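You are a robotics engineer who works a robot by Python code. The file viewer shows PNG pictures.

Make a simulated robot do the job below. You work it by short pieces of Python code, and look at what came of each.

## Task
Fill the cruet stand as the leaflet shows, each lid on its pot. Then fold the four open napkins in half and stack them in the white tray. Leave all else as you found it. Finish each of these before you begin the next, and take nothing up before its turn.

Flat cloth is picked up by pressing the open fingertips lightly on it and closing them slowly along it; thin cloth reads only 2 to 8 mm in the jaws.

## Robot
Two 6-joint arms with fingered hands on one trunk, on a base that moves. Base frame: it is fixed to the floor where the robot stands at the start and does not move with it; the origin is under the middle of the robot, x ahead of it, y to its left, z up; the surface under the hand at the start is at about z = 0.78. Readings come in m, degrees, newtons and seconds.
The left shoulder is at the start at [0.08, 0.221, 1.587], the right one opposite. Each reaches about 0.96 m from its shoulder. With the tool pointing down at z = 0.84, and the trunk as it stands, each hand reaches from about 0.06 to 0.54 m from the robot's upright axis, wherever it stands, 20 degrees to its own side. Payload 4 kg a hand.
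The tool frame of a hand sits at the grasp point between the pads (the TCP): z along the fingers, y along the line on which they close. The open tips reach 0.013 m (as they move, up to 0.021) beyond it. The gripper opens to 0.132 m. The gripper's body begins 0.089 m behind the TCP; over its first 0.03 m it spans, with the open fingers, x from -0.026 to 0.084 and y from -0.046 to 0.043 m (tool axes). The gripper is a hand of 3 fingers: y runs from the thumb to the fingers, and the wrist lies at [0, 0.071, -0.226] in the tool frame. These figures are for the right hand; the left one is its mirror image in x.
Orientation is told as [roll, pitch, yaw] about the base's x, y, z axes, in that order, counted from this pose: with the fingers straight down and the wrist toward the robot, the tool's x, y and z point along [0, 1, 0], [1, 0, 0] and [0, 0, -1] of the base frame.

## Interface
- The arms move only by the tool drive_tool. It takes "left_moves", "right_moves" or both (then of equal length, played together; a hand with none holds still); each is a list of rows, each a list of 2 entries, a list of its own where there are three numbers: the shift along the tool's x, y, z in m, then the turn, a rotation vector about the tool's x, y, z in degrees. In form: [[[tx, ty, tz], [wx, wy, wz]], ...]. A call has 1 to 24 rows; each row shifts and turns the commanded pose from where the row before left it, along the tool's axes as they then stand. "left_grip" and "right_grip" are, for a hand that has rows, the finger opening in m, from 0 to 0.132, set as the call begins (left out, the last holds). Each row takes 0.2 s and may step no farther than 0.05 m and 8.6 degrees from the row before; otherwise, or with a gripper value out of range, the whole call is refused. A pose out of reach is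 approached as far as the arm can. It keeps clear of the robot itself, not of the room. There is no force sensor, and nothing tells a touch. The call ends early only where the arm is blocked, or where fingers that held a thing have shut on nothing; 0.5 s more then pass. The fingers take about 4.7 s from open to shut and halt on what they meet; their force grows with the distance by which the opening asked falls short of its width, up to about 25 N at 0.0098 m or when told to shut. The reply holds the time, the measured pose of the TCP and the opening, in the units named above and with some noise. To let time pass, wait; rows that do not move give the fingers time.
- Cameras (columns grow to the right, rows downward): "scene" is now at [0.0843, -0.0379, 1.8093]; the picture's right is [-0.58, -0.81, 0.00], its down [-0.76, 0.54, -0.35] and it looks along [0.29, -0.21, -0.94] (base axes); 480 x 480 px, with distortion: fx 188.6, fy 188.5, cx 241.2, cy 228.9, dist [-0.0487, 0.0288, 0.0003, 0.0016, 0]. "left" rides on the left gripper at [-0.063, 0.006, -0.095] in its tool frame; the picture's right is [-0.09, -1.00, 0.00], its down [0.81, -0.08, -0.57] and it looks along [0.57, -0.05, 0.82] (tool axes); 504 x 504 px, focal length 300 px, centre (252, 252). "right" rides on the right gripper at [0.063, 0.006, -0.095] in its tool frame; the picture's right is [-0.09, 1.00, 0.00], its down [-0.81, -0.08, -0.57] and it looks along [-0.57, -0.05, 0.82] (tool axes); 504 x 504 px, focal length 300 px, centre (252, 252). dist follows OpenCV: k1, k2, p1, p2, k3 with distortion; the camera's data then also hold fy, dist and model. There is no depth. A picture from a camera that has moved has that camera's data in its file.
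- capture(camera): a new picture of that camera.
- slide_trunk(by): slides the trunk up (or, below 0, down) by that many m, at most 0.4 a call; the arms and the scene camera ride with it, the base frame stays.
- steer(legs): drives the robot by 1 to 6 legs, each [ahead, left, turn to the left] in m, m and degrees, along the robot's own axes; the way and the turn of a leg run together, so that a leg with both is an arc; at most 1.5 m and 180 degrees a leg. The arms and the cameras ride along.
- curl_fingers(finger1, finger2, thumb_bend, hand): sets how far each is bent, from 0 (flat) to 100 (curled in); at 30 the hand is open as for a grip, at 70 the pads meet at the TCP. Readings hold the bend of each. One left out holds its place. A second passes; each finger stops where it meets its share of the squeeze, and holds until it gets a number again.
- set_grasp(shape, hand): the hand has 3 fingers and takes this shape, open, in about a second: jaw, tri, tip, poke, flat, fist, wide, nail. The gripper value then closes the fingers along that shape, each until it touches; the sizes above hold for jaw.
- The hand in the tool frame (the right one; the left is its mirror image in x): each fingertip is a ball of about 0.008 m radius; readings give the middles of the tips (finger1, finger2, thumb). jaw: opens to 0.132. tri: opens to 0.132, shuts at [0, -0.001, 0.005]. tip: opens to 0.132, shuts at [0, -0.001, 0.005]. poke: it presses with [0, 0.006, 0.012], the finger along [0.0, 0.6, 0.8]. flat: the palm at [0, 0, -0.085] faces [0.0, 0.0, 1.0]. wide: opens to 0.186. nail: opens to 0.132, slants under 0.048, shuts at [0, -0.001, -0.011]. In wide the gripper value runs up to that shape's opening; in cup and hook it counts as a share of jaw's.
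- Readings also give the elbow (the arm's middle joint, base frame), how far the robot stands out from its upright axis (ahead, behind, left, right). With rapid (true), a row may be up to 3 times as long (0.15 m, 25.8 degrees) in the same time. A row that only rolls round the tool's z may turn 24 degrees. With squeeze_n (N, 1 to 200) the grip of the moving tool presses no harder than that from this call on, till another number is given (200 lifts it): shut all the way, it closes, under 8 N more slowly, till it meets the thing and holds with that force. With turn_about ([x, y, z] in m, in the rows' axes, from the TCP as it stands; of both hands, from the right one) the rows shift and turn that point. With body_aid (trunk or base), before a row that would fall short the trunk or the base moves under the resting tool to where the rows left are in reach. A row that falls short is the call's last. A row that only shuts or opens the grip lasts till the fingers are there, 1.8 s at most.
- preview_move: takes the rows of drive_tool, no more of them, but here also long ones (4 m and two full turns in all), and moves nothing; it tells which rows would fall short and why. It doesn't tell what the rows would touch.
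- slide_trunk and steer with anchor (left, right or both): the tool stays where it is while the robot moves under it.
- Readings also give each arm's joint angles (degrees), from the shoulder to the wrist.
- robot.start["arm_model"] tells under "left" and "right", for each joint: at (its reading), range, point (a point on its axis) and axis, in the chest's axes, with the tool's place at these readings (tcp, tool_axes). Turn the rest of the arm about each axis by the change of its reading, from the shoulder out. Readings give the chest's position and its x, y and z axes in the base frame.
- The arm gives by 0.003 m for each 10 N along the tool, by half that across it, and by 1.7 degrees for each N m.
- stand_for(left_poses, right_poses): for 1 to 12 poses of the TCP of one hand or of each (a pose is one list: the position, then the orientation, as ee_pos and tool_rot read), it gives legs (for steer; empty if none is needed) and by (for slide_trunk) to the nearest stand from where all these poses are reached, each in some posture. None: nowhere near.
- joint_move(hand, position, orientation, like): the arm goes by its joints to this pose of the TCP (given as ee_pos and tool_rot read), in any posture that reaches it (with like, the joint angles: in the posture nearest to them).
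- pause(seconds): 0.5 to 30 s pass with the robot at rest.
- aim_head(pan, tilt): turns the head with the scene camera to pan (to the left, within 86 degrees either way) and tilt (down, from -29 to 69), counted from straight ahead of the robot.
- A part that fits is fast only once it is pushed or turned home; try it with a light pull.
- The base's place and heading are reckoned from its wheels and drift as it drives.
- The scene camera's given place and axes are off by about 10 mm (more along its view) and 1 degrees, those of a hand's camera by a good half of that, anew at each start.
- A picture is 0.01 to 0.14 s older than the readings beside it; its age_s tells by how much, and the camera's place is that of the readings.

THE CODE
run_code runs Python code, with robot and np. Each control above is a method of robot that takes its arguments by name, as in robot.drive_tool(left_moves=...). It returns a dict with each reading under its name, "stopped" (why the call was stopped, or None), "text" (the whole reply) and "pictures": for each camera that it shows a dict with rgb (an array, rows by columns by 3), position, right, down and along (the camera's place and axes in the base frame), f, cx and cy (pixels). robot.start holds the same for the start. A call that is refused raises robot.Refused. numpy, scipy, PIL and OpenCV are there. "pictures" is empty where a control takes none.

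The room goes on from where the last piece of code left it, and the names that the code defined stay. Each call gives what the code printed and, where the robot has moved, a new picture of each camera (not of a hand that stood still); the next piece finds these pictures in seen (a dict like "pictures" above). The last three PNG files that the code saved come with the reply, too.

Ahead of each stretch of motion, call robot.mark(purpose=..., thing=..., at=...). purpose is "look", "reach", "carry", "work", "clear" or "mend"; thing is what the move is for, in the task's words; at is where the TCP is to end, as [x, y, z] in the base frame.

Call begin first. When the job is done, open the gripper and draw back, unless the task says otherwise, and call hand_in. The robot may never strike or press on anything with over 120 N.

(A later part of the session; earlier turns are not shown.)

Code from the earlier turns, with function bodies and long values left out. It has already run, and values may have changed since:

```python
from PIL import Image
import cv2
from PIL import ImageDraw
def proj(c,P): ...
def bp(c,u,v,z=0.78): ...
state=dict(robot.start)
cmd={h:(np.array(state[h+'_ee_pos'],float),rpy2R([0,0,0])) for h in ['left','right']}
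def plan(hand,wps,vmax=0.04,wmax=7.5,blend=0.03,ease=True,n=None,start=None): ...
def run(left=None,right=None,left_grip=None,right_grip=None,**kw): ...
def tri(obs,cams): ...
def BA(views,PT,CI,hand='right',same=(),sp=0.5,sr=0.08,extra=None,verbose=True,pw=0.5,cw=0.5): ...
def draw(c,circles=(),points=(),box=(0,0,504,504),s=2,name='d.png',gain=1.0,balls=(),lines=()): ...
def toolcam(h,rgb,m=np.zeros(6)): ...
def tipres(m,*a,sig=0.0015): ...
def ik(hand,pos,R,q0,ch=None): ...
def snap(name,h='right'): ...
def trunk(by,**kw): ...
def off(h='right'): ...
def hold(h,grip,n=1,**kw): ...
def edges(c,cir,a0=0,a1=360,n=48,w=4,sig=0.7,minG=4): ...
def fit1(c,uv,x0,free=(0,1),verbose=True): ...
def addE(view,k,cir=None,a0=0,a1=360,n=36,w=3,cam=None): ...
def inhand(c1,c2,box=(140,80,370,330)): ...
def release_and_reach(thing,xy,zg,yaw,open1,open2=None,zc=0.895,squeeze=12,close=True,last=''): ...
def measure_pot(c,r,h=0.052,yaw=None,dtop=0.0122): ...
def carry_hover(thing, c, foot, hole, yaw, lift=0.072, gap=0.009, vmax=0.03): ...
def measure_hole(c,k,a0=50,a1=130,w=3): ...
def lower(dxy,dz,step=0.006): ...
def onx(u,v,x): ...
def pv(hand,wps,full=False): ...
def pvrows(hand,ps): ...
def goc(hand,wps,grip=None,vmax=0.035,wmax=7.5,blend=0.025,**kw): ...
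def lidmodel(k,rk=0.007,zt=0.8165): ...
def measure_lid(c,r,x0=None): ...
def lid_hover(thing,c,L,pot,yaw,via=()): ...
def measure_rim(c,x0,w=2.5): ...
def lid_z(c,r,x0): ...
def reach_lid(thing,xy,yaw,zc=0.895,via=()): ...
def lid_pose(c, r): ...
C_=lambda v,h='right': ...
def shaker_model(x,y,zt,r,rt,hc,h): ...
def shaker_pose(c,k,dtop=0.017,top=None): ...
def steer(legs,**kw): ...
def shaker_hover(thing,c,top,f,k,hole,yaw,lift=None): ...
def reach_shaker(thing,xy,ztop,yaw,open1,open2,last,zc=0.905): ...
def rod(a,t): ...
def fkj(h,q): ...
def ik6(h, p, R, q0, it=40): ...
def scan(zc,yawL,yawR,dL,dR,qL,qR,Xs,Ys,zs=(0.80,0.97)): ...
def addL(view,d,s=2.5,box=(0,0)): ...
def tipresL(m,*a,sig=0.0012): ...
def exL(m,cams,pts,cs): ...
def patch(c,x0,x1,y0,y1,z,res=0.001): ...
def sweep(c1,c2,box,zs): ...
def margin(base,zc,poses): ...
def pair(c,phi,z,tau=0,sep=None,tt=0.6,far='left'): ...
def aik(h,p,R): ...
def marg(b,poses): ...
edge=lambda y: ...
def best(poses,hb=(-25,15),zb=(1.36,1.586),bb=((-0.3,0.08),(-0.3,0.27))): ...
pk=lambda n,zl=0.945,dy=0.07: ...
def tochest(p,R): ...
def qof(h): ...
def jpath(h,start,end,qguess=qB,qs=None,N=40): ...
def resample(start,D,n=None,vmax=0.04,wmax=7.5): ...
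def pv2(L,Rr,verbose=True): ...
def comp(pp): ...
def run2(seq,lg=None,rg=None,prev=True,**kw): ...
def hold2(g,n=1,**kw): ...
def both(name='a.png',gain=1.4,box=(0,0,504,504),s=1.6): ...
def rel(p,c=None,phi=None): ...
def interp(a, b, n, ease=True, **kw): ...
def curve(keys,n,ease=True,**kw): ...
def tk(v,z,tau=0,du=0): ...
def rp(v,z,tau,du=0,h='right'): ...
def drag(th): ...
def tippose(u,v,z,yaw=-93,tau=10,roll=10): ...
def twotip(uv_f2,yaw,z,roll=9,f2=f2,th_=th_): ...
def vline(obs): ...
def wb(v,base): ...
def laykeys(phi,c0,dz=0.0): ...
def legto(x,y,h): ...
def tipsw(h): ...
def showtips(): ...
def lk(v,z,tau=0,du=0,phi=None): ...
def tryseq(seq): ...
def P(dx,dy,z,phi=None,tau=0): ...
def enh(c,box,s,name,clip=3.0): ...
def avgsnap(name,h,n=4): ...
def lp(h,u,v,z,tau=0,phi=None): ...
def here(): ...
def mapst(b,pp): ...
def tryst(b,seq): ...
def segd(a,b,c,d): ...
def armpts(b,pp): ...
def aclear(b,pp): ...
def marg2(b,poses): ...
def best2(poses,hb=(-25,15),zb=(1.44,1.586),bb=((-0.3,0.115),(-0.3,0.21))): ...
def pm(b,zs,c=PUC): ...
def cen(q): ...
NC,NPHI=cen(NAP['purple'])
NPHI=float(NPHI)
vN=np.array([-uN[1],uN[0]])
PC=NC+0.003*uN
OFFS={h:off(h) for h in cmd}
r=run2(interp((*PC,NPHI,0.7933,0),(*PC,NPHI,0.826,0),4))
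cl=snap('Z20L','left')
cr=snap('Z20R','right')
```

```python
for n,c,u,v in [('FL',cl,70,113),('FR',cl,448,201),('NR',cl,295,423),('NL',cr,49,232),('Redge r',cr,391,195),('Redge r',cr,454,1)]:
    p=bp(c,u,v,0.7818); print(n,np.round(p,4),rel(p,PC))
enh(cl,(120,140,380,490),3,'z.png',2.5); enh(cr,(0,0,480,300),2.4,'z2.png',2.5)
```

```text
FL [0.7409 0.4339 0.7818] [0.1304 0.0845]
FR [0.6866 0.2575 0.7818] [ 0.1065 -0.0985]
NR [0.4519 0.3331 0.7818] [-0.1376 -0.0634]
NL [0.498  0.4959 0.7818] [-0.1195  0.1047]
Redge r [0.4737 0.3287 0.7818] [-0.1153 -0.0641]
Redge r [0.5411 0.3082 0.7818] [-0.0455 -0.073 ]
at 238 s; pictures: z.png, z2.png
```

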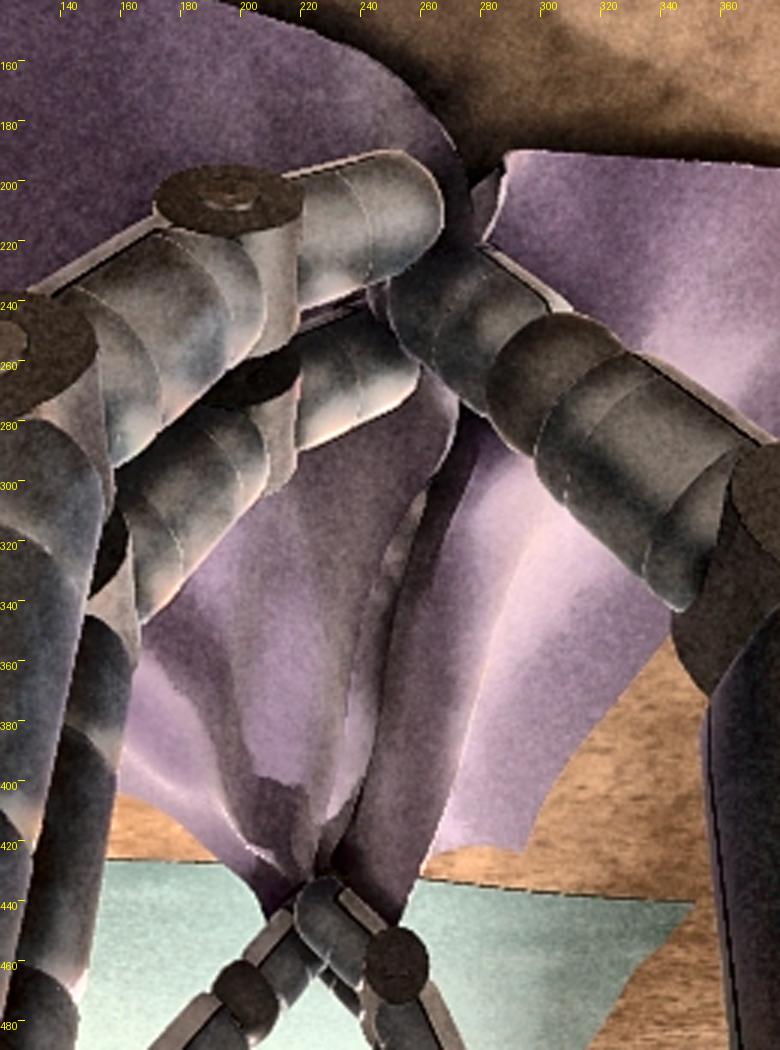

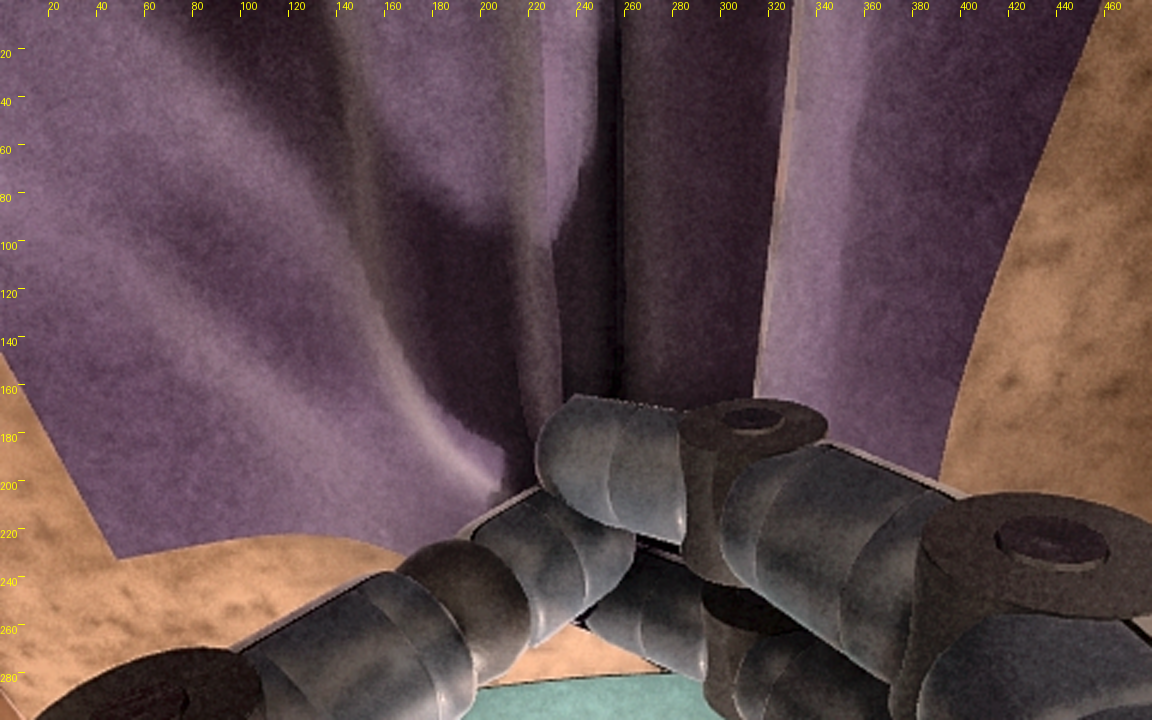

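```python
r=run2(interp((*PC,NPHI,0.826,0),(*PC,NPHI,0.853,0),3)); print(r['stopped'])
showtips(); cl=avgsnap('Z21L','left',2); cr=avgsnap('Z21R','right',2); both('b.png',2.2)
```

```text
left t 239.3 pos [0.6966 0.3556 0.853 ] rot [0.0, -0.6, 80.3] w 0.0 dev mm [-2.7  0.7  3.1] deg [ 0. -0. -0.] q [2.0, 24.4, 0.0, 58.6, 38.7, -90.4, 78.1]
right t 239.3 pos [0.4995 0.3891 0.8526] rot [0.1, -0.6, -99.8] w 0.0 dev mm [0.4 0.3 0.2] deg [-0.  -0.1 -0.1] q [-48.8, 13.7, 0.0, 74.1, 24.9, -55.9, 138.2]
None
left w 0.0 [((np.float64(0.1151), np.float64(0.0035)), np.float64(0.8395)), ((np.float64(0.0906), np.float64(0.004)), np.float64(0.8385)), ((np.float64(0.1027), np.float64(-0.0058)), np.float64(0.8398))]
right w 0.0 [((np.float64(-0.0854), np.float64(-0.0002)), np.float64(0.842)), ((np.float64(-0.1091), np.float64(-0.0034)), np.float64(0.8391)), ((np.float64(-0.0973), np.float64(0.0046)), np.float64(0.8415))]
at 239 s; pictures: scene, right, left, b.png
```

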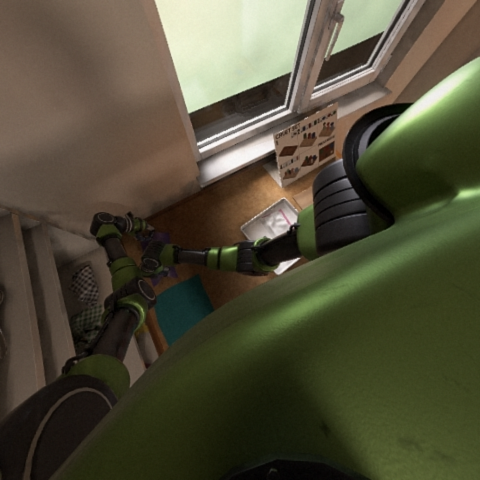

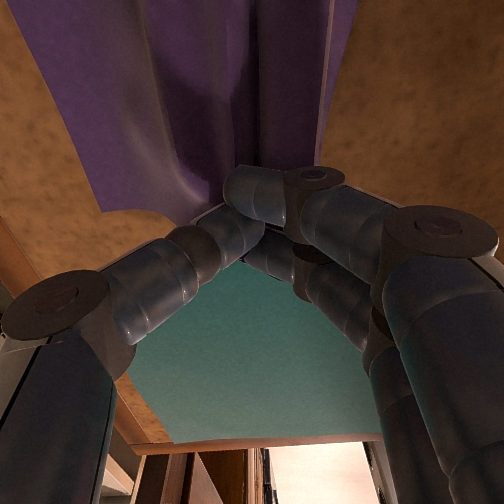

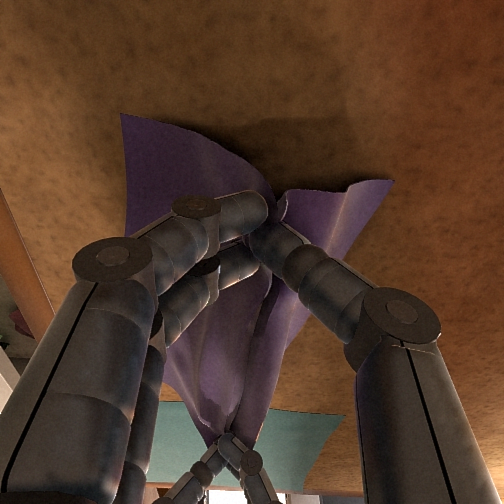

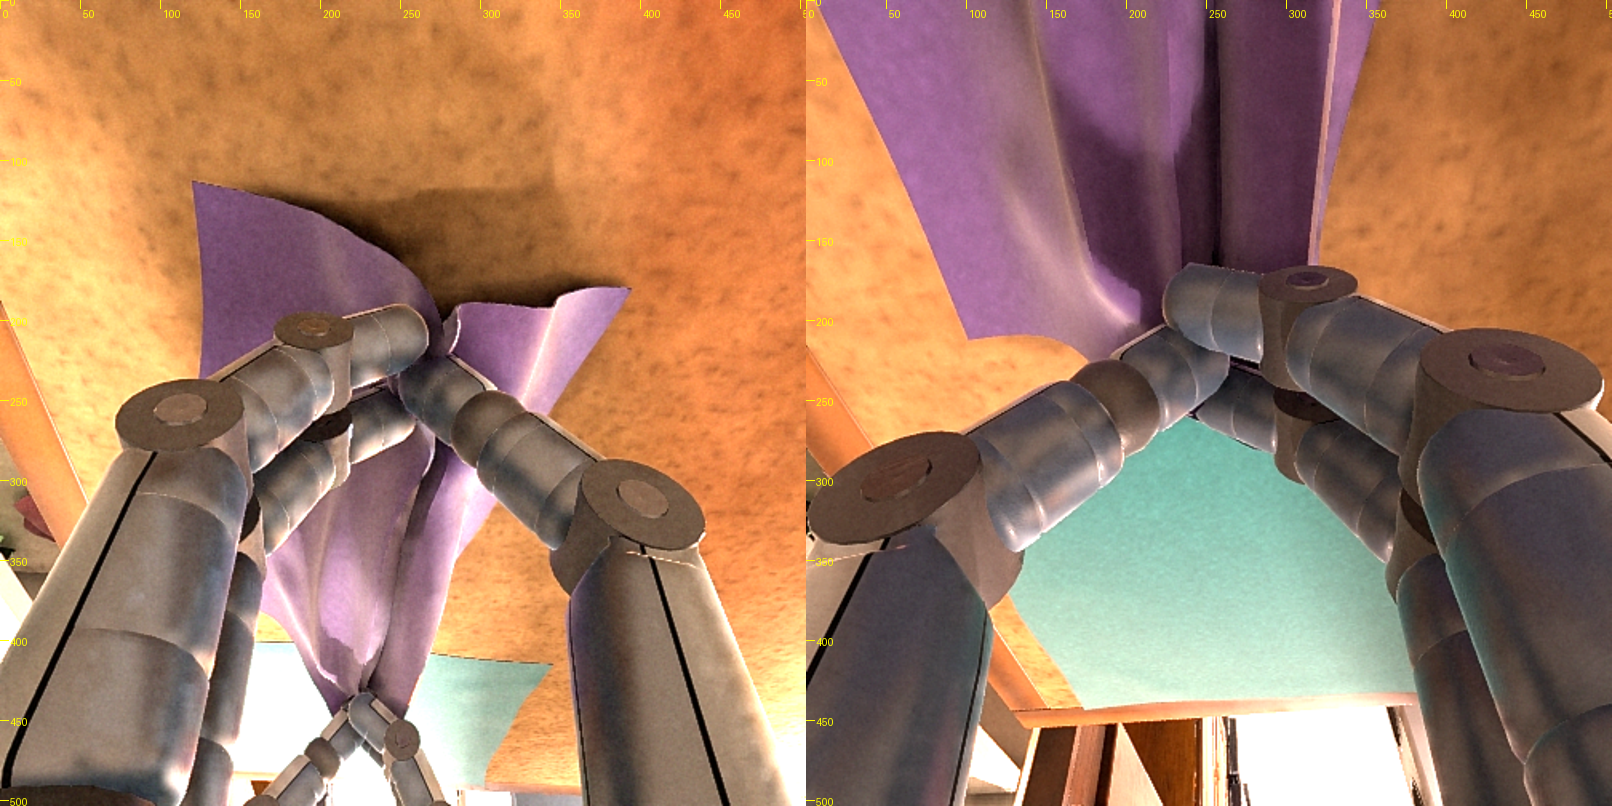

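```python
robot.mark(purpose='mend',thing='purple napkin',at=list(pair(PC,NPHI,0.796)['left'][0]))
r=run2(interp((*PC,NPHI,0.853,0),(*PC,NPHI,0.7965,0),8)); print(r['stopped'])
cl=avgsnap('Z22L','left',1); cr=avgsnap('Z22R','right',1); both('b.png',2.2)
```

```text
left t 241.4 pos [0.6965 0.3556 0.7976] rot [0.0, -0.6, 80.3] w 0.0 dev mm [-2.8  0.7  4.2] deg [ 0. -0. -0.] q [2.0, 29.1, 0.0, 41.0, 39.3, -80.5, 70.0]
right t 241.4 pos [0.5005 0.3893 0.7981] rot [0.2, -0.5, -99.9] w 0.0 dev mm [1.4 0.5 2.2] deg [ 0.1 -0.2 -0.2] q [-48.7, 16.3, 0.0, 61.1, 28.7, -46.5, 132.1]
None
at 241 s; pictures: scene, right, left, b.png
```

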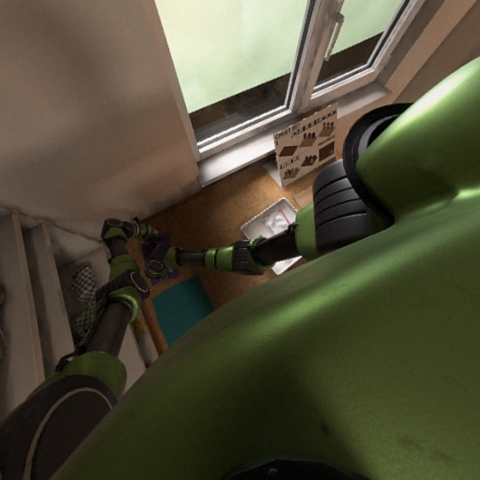

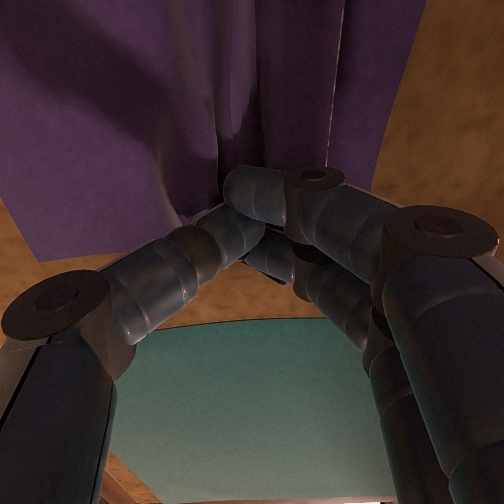

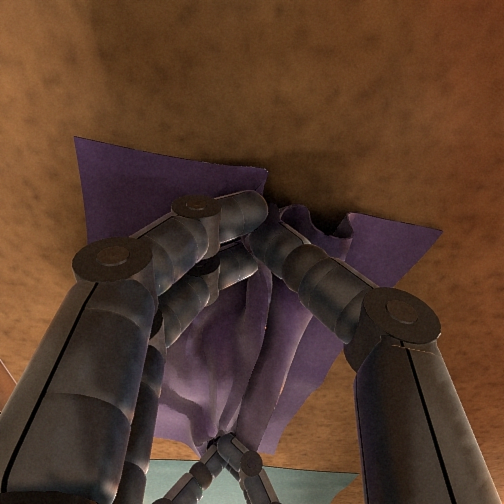

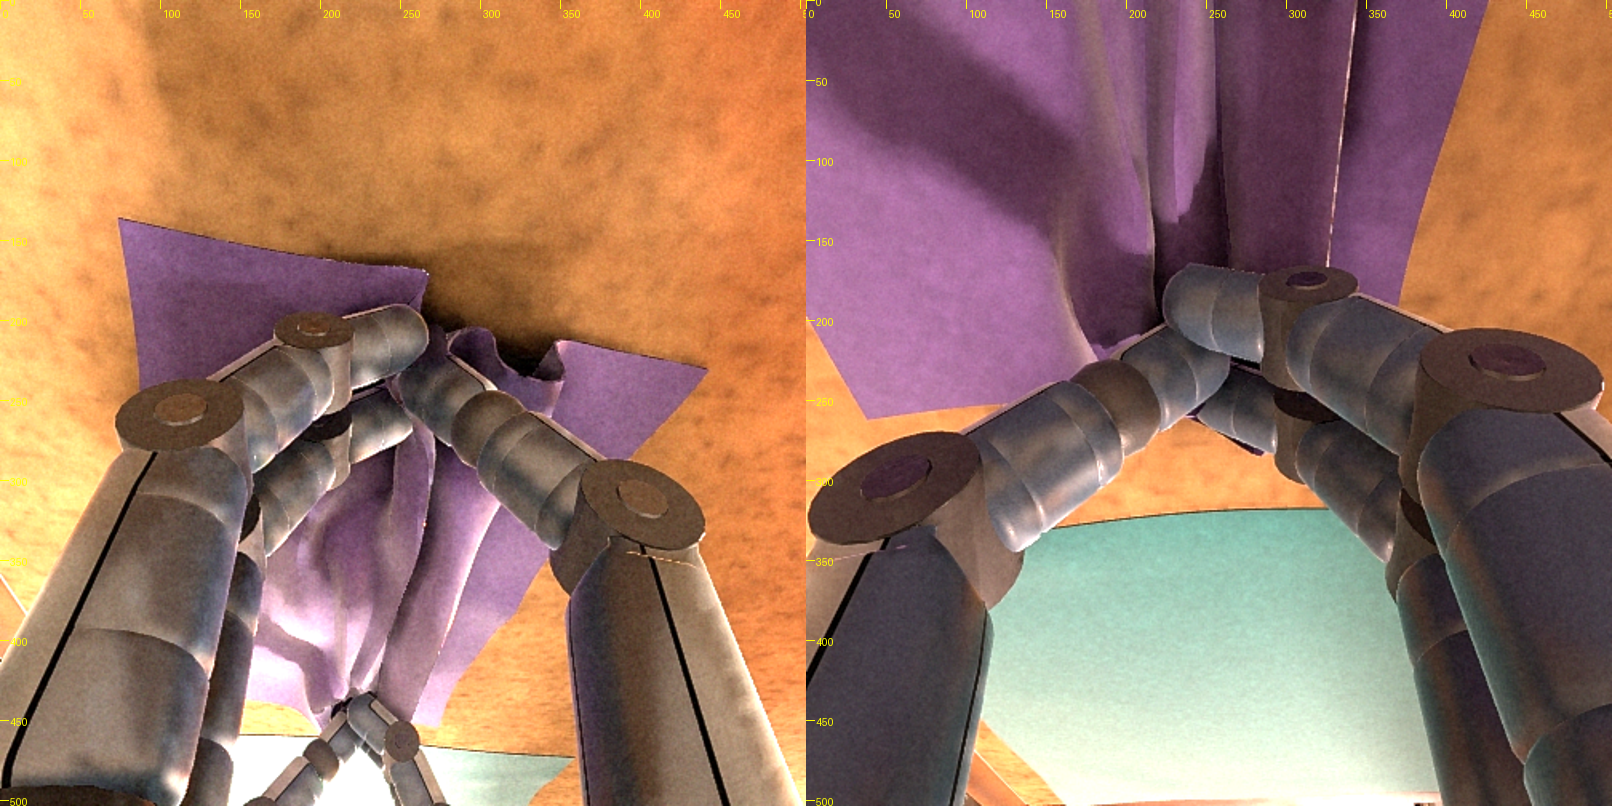

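```python
robot.mark(purpose='mend',thing='purple napkin',at=list(pair(PC,NPHI,0.794)['left'][0]))
seq=interp((*PC,NPHI,0.7965,0),(*PC,NPHI,0.794,0),6)+[pair(PC,NPHI,0.794)]*5
r=run2(seq,0.065,0.065,prev=False); print(r['stopped'])
showtips(); cl=avgsnap('Z23L','left',1); cr=avgsnap('Z23R','right',1); both('b.png',2.2)
```

```text
left t 244.6 pos [0.6966 0.3551 0.7945] rot [0.0, -0.6, 80.3] w 0.0647 dev mm [-2.7  0.2  3.6] deg [ 0. -0. -0.] q [2.0, 29.6, 0.0, 39.6, 39.5, -79.7, 69.4]
right t 244.6 pos [0.4994 0.3899 0.7953] rot [0.1, -0.3, -99.9] w 0.0647 dev mm [0.3 1.1 1.9] deg [ 0.3 -0.1 -0.2] q [-48.8, 16.3, 0.0, 60.5, 29.3, -45.9, 131.5]
None
left w 0.0647 [((np.float64(0.115), np.float64(0.0404)), np.float64(0.782)), ((np.float64(0.0908), np.float64(0.0404)), np.float64(0.7823)), ((np.float64(0.1034), np.float64(-0.041)), np.float64(0.7823))]
right w 0.0647 [((np.float64(-0.0855), np.float64(-0.0395)), np.float64(0.7832)), ((np.float64(-0.1092), np.float64(-0.041)), np.float64(0.7821)), ((np.float64(-0.0965), np.float64(0.0415)), np.float64(0.7836))]
at 245 s; pictures: scene, right, left, b.png
```

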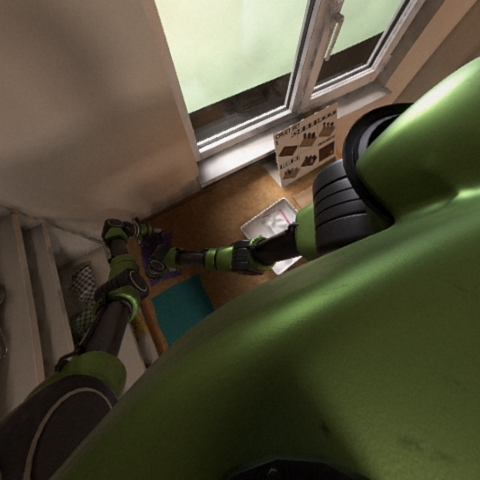

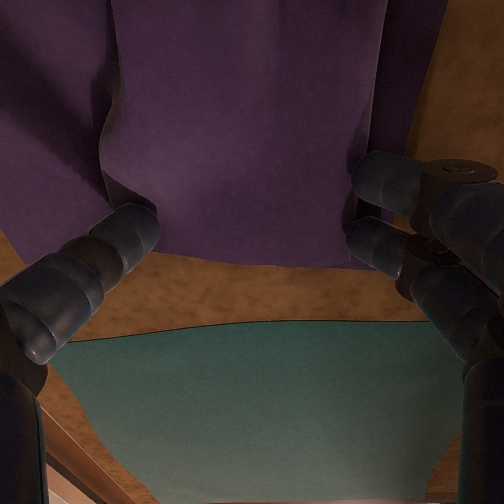

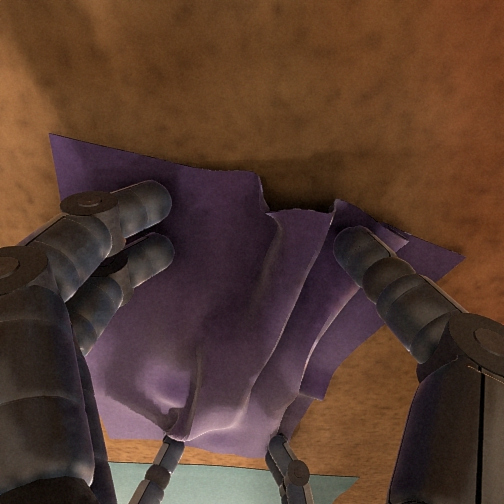

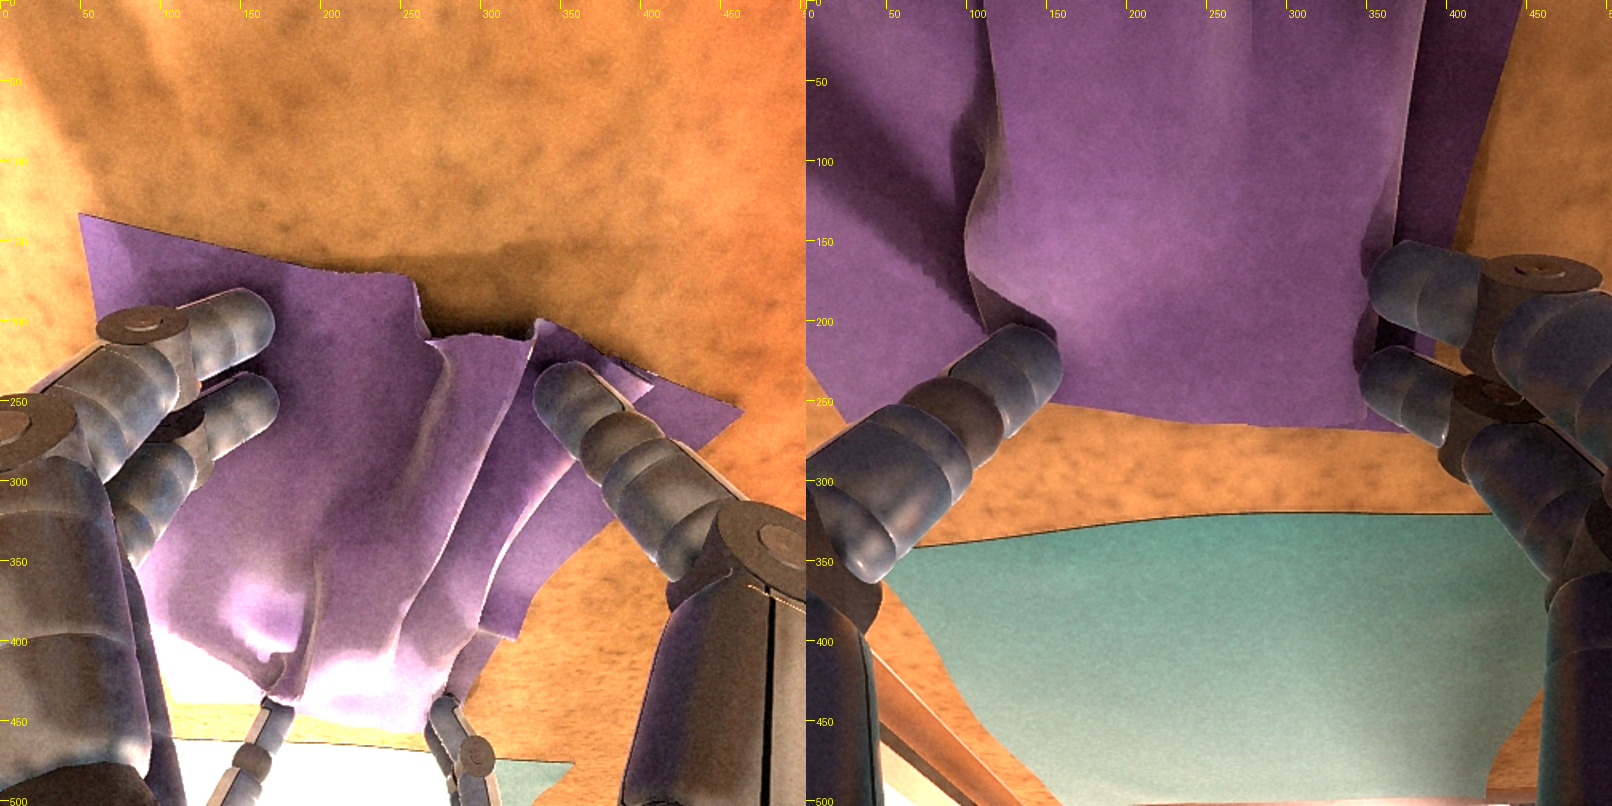

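```python
robot.mark(purpose='mend',thing='purple napkin',at=list(pair(PC-0.02*vN,NPHI,0.862)['left'][0]))
r=run2(curve([(*PC,NPHI,0.794,0),(*PC,NPHI,0.825,0),(*(PC-0.02*vN),NPHI,0.862,0)],5)); print(r['stopped'])
cl=avgsnap('Z24L','left',3); cr=avgsnap('Z24R','right',3); both('b.png',2.2)
def orel(c,u0,u1,v0,v1,z,res,name,gain=2.0,cc=None,phi=None,grid=0.025):
    cc=NC if cc is None else cc; phi=NPHI if phi is None else phi
    u=np.array([np.cos(np.radians(phi)),np.sin(np.radians(phi))]); w=np.array([-u[1],u[0]])
    U,W=np.meshgrid(np.arange(u1,u0,-res),np.arange(v1,v0,-res),indexing='ij')
    XY=cc+U[...,None]*u+W[...,None]*w
    uv=proj(c,np.c_[XY.reshape(-1,2),np.full(U.size,z)]).reshape(*U.shape,2).astype(np.float32)
    o=np.clip(cv2.remap(c['rgb'],uv[...,0],uv[...,1],cv2.INTER_CUBIC).astype(float)*gain,0,255).astype(np.uint8)
    im=Image.fromarray(o); d=ImageDraw.Draw(im,'RGBA')
    for x in np.arange(np.ceil(u0/grid)*grid,u1,grid):
        q=(u1-x)/res; d.line([(0,q),(im.size[0],q)],fill=(255,255,0,50)); d.text((2,q),'%.3f'%x,fill=(255,255,0,255))
    for y in np.arange(np.ceil(v0/grid)*grid,v1,grid):
        q=(v1-y)/res; d.line([(q,0),(q,im.size[1])],fill=(255,255,0,50)); d.text((q+2,2),'%.3f'%y,fill=(255,255,0,255))
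    im.save(name); return im
orel(cl,-0.17,0.17,-0.16,0.16,0.783,0.0004,'o.png',2.2); orel(cr,-0.17,0.02,-0.16,0.16,0.783,0.0004,'o2.png',2.6)
```

```text
left t 246.2 pos [0.6931 0.3358 0.8622] rot [0.0, -0.6, 80.3] w 0.0651 dev mm [-2.8  0.6  3.3] deg [ 0. -0. -0.] q [-0.2, 23.4, 0.0, 61.7, 38.9, -90.7, 81.2]
right t 246.2 pos [0.4959 0.3693 0.8621] rot [0.1, -0.6, -99.8] w 0.0651 dev mm [0.2 0.2 0.7] deg [-0.  -0.1 -0.1] q [-47.4, 10.7, 0.0, 79.7, 25.0, -58.8, 137.9]
None
at 246 s; pictures: scene, right, left, b.png, o.png, o2.png
```

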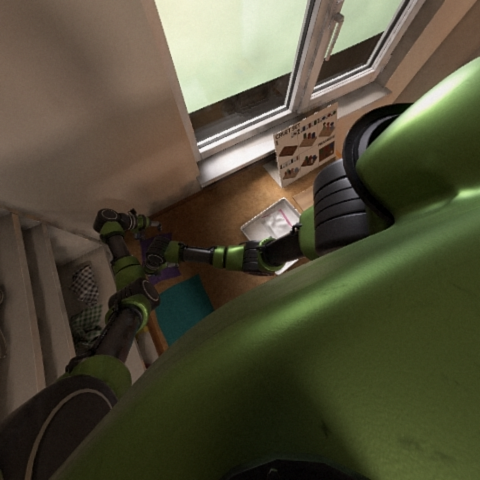

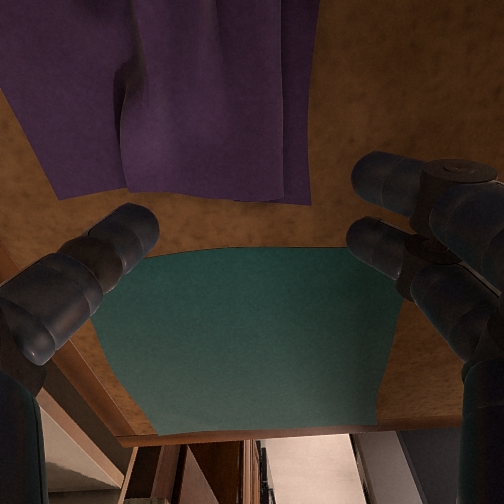

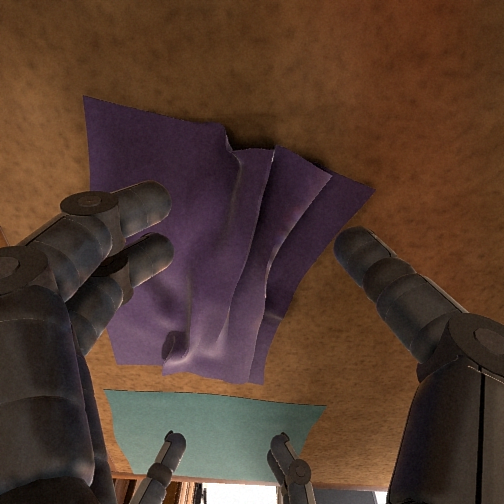

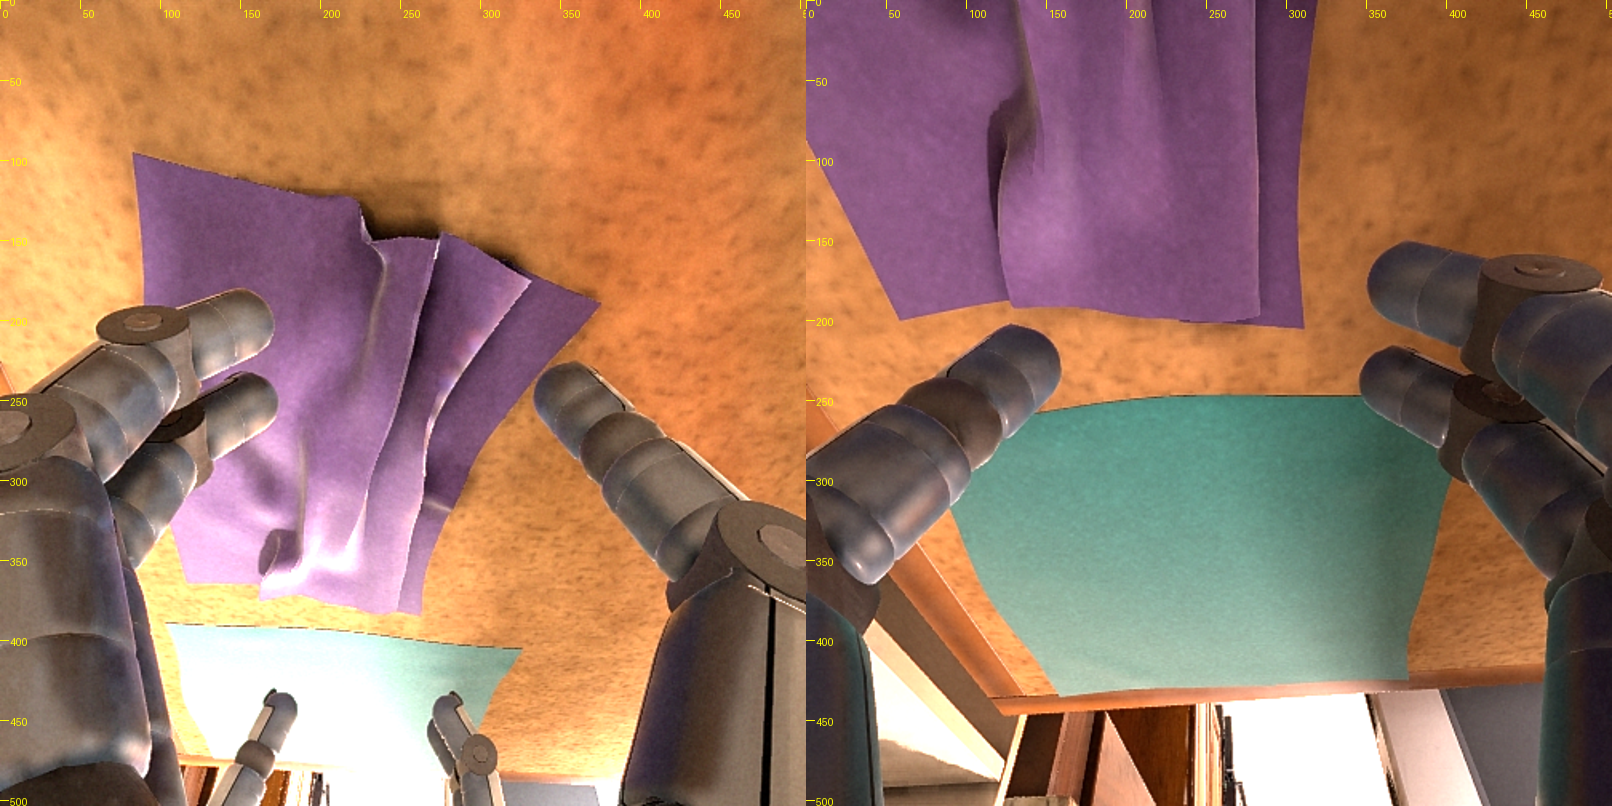

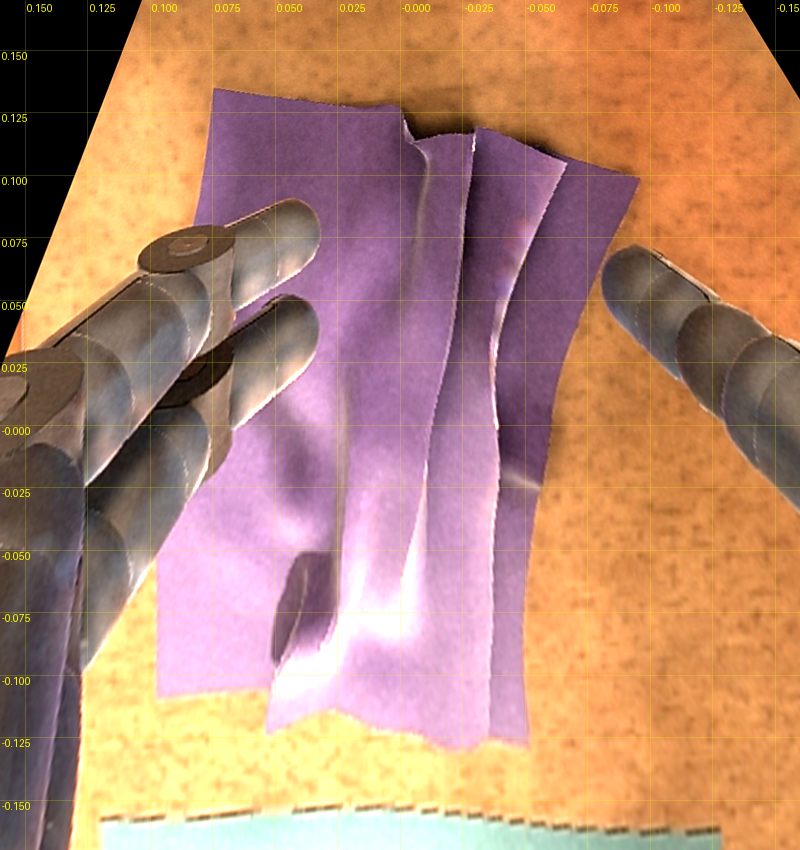

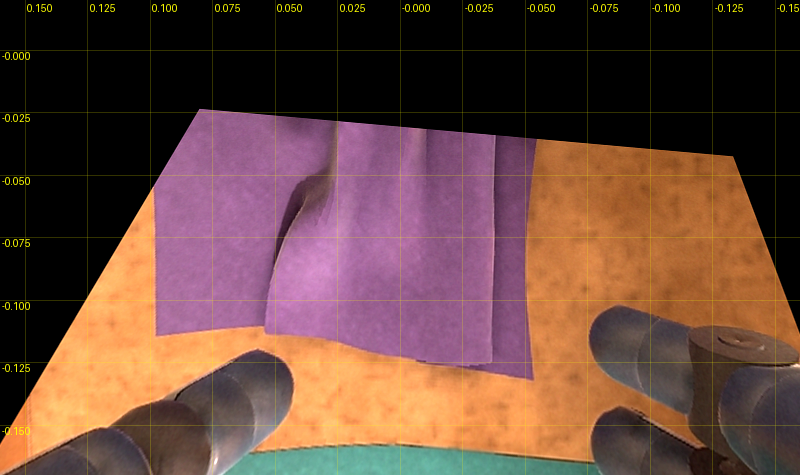

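```python
def tippose(h,u,v,zb,tau,tip,cc=None,phi=None,dyaw=0):
    cc=NC if cc is None else cc; phi=NPHI if phi is None else phi
    uu=np.array([np.cos(np.radians(phi)),np.sin(np.radians(phi))]); ww=np.array([-uu[1],uu[0]])
    Rm=pair((0,0),phi+dyaw,0,tau)[h][1]; p=np.array([*(cc+u*uu+v*ww),zb+0.008])-Rm@tip
    return (p-OFFS[h],Rm)
OFFS={h:off(h) for h in cmd}
tL=np.array(state['left_fingertips'][2]); tR=np.mean(state['right_fingertips'][:2],0); print(tL,tR)
aL=(0.084,-0.0765); aR=(-0.088,-0.0455)
L=plan('left',[tippose('left',*aL,0.805,11,tL),tippose('left',*aL,0.787,12,tL)],vmax=0.025,n=7,blend=0.015)
Rr=plan('right',[tippose('right',*aR,0.805,11,tR),tippose('right',*aR,0.787,12,tR)],n=7,blend=0.015)
dl=[(tippose('left',aL[0]+0.01*s,aL[1]-0.10*s,0.7802,12,tL)) for s in np.linspace(0,1,6)]
dr=[(tippose('right',aR[0]+0.002*s,aR[1]-0.14*s,0.7802,12,tR)) for s in np.linspace(0,1,6)]
assert pv2(L+dl,Rr+dr)
robot.mark(purpose='mend',thing='purple napkin',at=list(L[-1][0]))
r=run(left=L,right=Rr); print(r['stopped']); showtips()
cl=avgsnap('Z25L','left',2); cr=avgsnap('Z25R','right',2); both('b.png',2.4)
```

```text
[ 0.0001 -0.0415  0.0038] [0.0001 0.0408 0.0049]
left t 248.1 pos [0.6715 0.3221 0.8078] rot [0.1, -12.7, 80.3] w 0.0651 dev mm [-3.2  0.2  3.3] deg [0.1 0.1 0. ] q [-7.4, 21.1, 0.0, 57.3, 27.7, -79.7, 84.6]
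right t 248.1 pos [0.5075 0.3812 0.8077] rot [0.1, 11.3, -99.7] w 0.0647 dev mm [ 0.3 -0.   0.6] deg [-0.1 -0.1 -0. ] q [-43.9, 10.2, 0.0, 67.8, 45.1, -43.3, 117.3]
None
left w 0.0651 [((np.float64(0.0959), np.float64(0.0037)), np.float64(0.804)), ((np.float64(0.0717), np.float64(0.0036)), np.float64(0.8043)), ((np.float64(0.0836), np.float64(-0.077)), np.float64(0.787))]
right w 0.0647 [((np.float64(-0.0759), np.float64(-0.0451)), np.float64(0.7877)), ((np.float64(-0.0996), np.float64(-0.0464)), np.float64(0.7862)), ((np.float64(-0.0872), np.float64(0.0342)), np.float64(0.8043))]
at 248 s; pictures: scene, right, left, b.png
```

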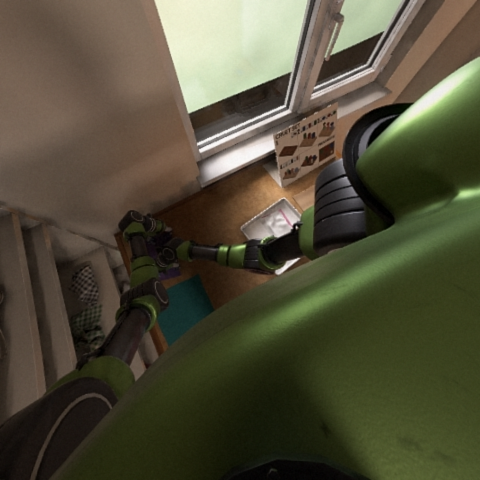

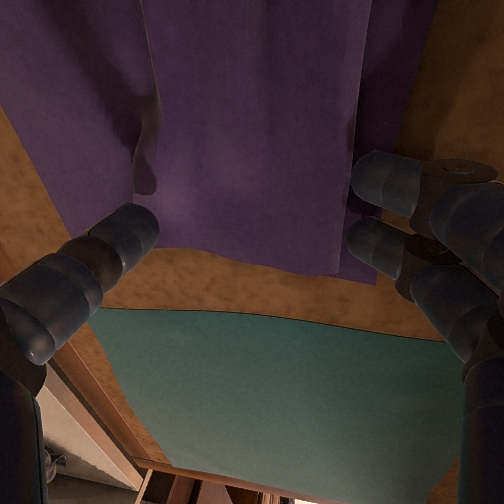

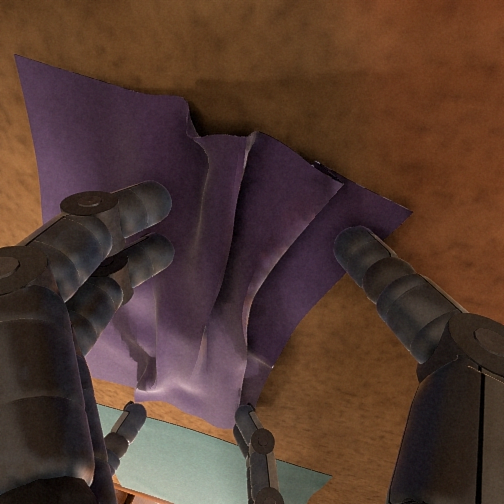

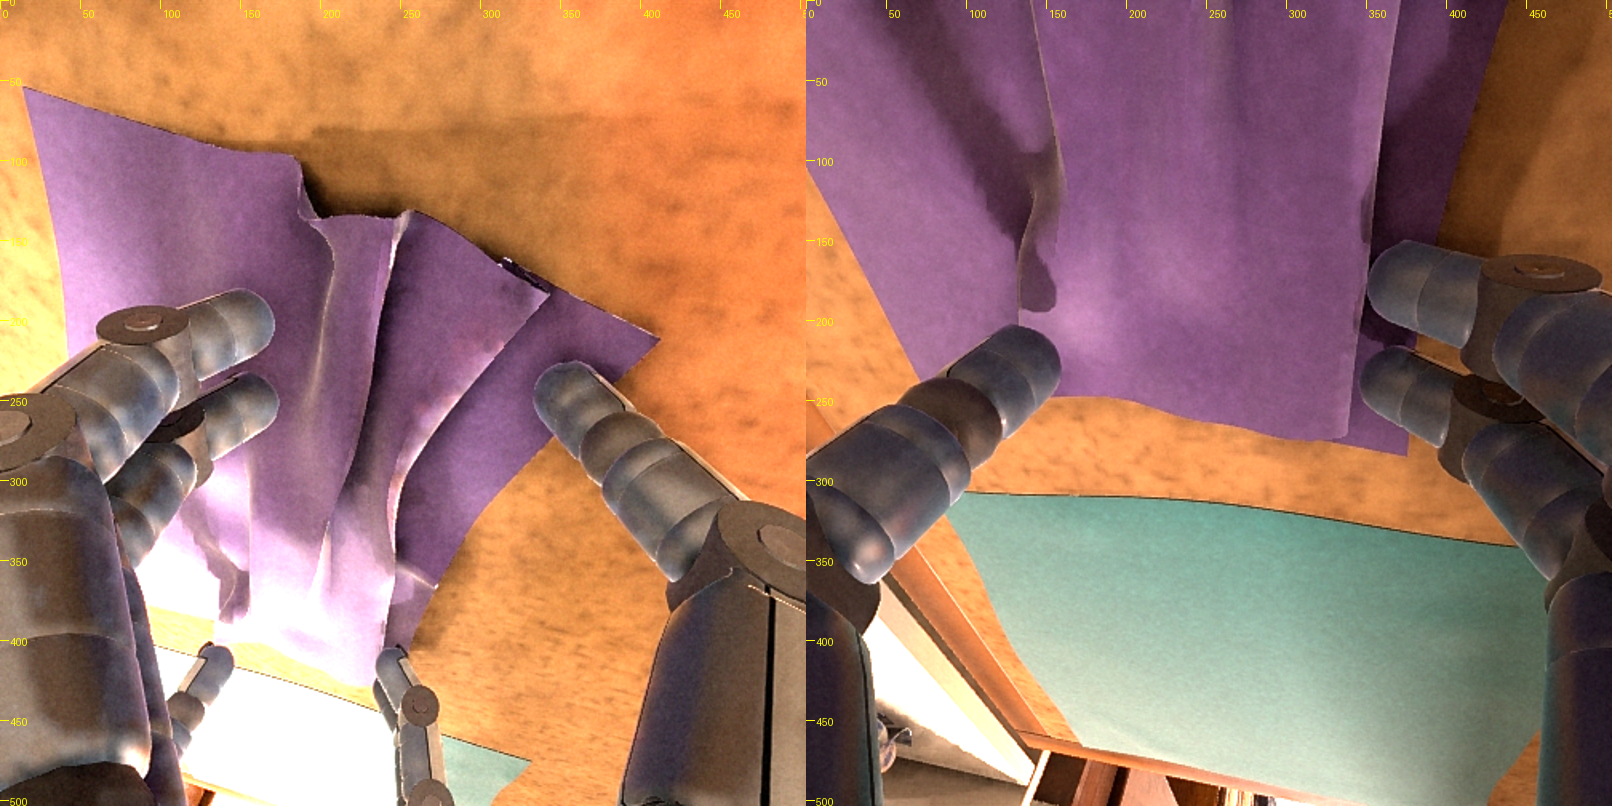

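```python
print(proj(cr,np.array([[*t[:2],0.7818] for t in tipsw('right')[:2]])).round(0), proj(cl,np.array([[*tipsw('left')[2][:2],0.7818]])).round(0))
OFFS={h:off(h) for h in cmd}
L=[tippose('left',*aL,z,12,tL) for z in (0.7825,0.7802)]; Rr=[tippose('right',*aR,z,12,tR) for z in (0.7825,0.7802)]
r=run(left=L,right=Rr); dv={h:(off(h)-OFFS[h]).round(4) for h in cmd}; print(dv); showtips()
if min(dv[h][2] for h in dv)>0.0003:
    n=12; w=np.ones(n); w[0]=0.5; w[-1]=0.4; ss=np.cumsum(w)/w.sum()
    L=[tippose('left',aL[0]+0.01*s,aL[1]-0.10*s,0.7802,12,tL) for s in ss]; Rr=[tippose('right',aR[0]+0.002*s,aR[1]-0.14*s,0.7802,12,tR) for s in ss]
    robot.mark(purpose='mend',thing='purple napkin',at=list(L[-1][0]))
    r=run(left=L,right=Rr); print(r['stopped']); showtips()
cl=avgsnap('Z26L','left',2); cr=avgsnap('Z26R','right',2); both('b.png',2.2)
```

```text
[[374. 161.]
 [369. 221.]] [[354. 232.]]
left t 248.9 pos [0.6723 0.3218 0.8035] rot [-0.1, -12.5, 80.4] w 0.0644 dev mm [-2.8 -0.6  5.9] deg [-0.1 -0.1  0.1] q [-7.3, 21.7, 0.0, 55.6, 28.1, -78.7, 83.8]
right t 248.9 pos [0.5072 0.3814 0.8026] rot [0.1, 11.3, -99.7] w 0.0647 dev mm [ 0.2 -0.   2.2] deg [-0.1 -0.1 -0. ] q [-43.9, 10.7, 0.0, 66.2, 45.9, -42.5, 116.2]
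{'left': array([ 0.0004, -0.0007,  0.0025]), 'right': array([-0.0001, -0.    ,  0.0016])}
left w 0.0644 [((np.float64(0.0966), np.float64(0.0035)), np.float64(0.7996)), ((np.float64(0.0724), np.float64(0.0034)), np.float64(0.7998)), ((np.float64(0.0852), np.float64(-0.0766)), np.float64(0.7819))]
right w 0.0647 [((np.float64(-0.0763), np.float64(-0.0449)), np.float64(0.7826)), ((np.float64(-0.1003), np.float64(-0.0446)), np.float64(0.7818)), ((np.float64(-0.0876), np.float64(0.0344)), np.float64(0.7992))]
left t 251.9 pos [0.6658 0.2223 0.8038] rot [-0.2, -12.4, 80.5] w 0.0655 dev mm [-2.3  0.2  6.2] deg [-0.2 -0.2  0.2] q [-18.3, 26.0, 0.0, 48.8, 28.6, -71.4, 92.4]
right t 251.9 pos [0.4863 0.2444 0.8027] rot [0.2, 11.2, -99.7] w 0.0644 dev mm [0.9 1.3 2.3] deg [-0.2 -0.2 -0. ] q [-28.7, -4.8, 0.0, 84.4, 49.7, -55.3, 105.5]
None
left w 0.0655 [((np.float64(0.1069), np.float64(-0.0956)), np.float64(0.7998)), ((np.float64(0.0827), np.float64(-0.0957)), np.float64(0.8)), ((np.float64(0.0959), np.float64(-0.1771)), np.float64(0.7824))]
right w 0.0644 [((np.float64(-0.0738), np.float64(-0.1835)), np.float64(0.7828)), ((np.float64(-0.098), np.float64(-0.1839)), np.float64(0.7818)), ((np.float64(-0.0851), np.float64(-0.1042)), np.float64(0.7992))]
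at 252 s; pictures: scene, right, left, b.png
```

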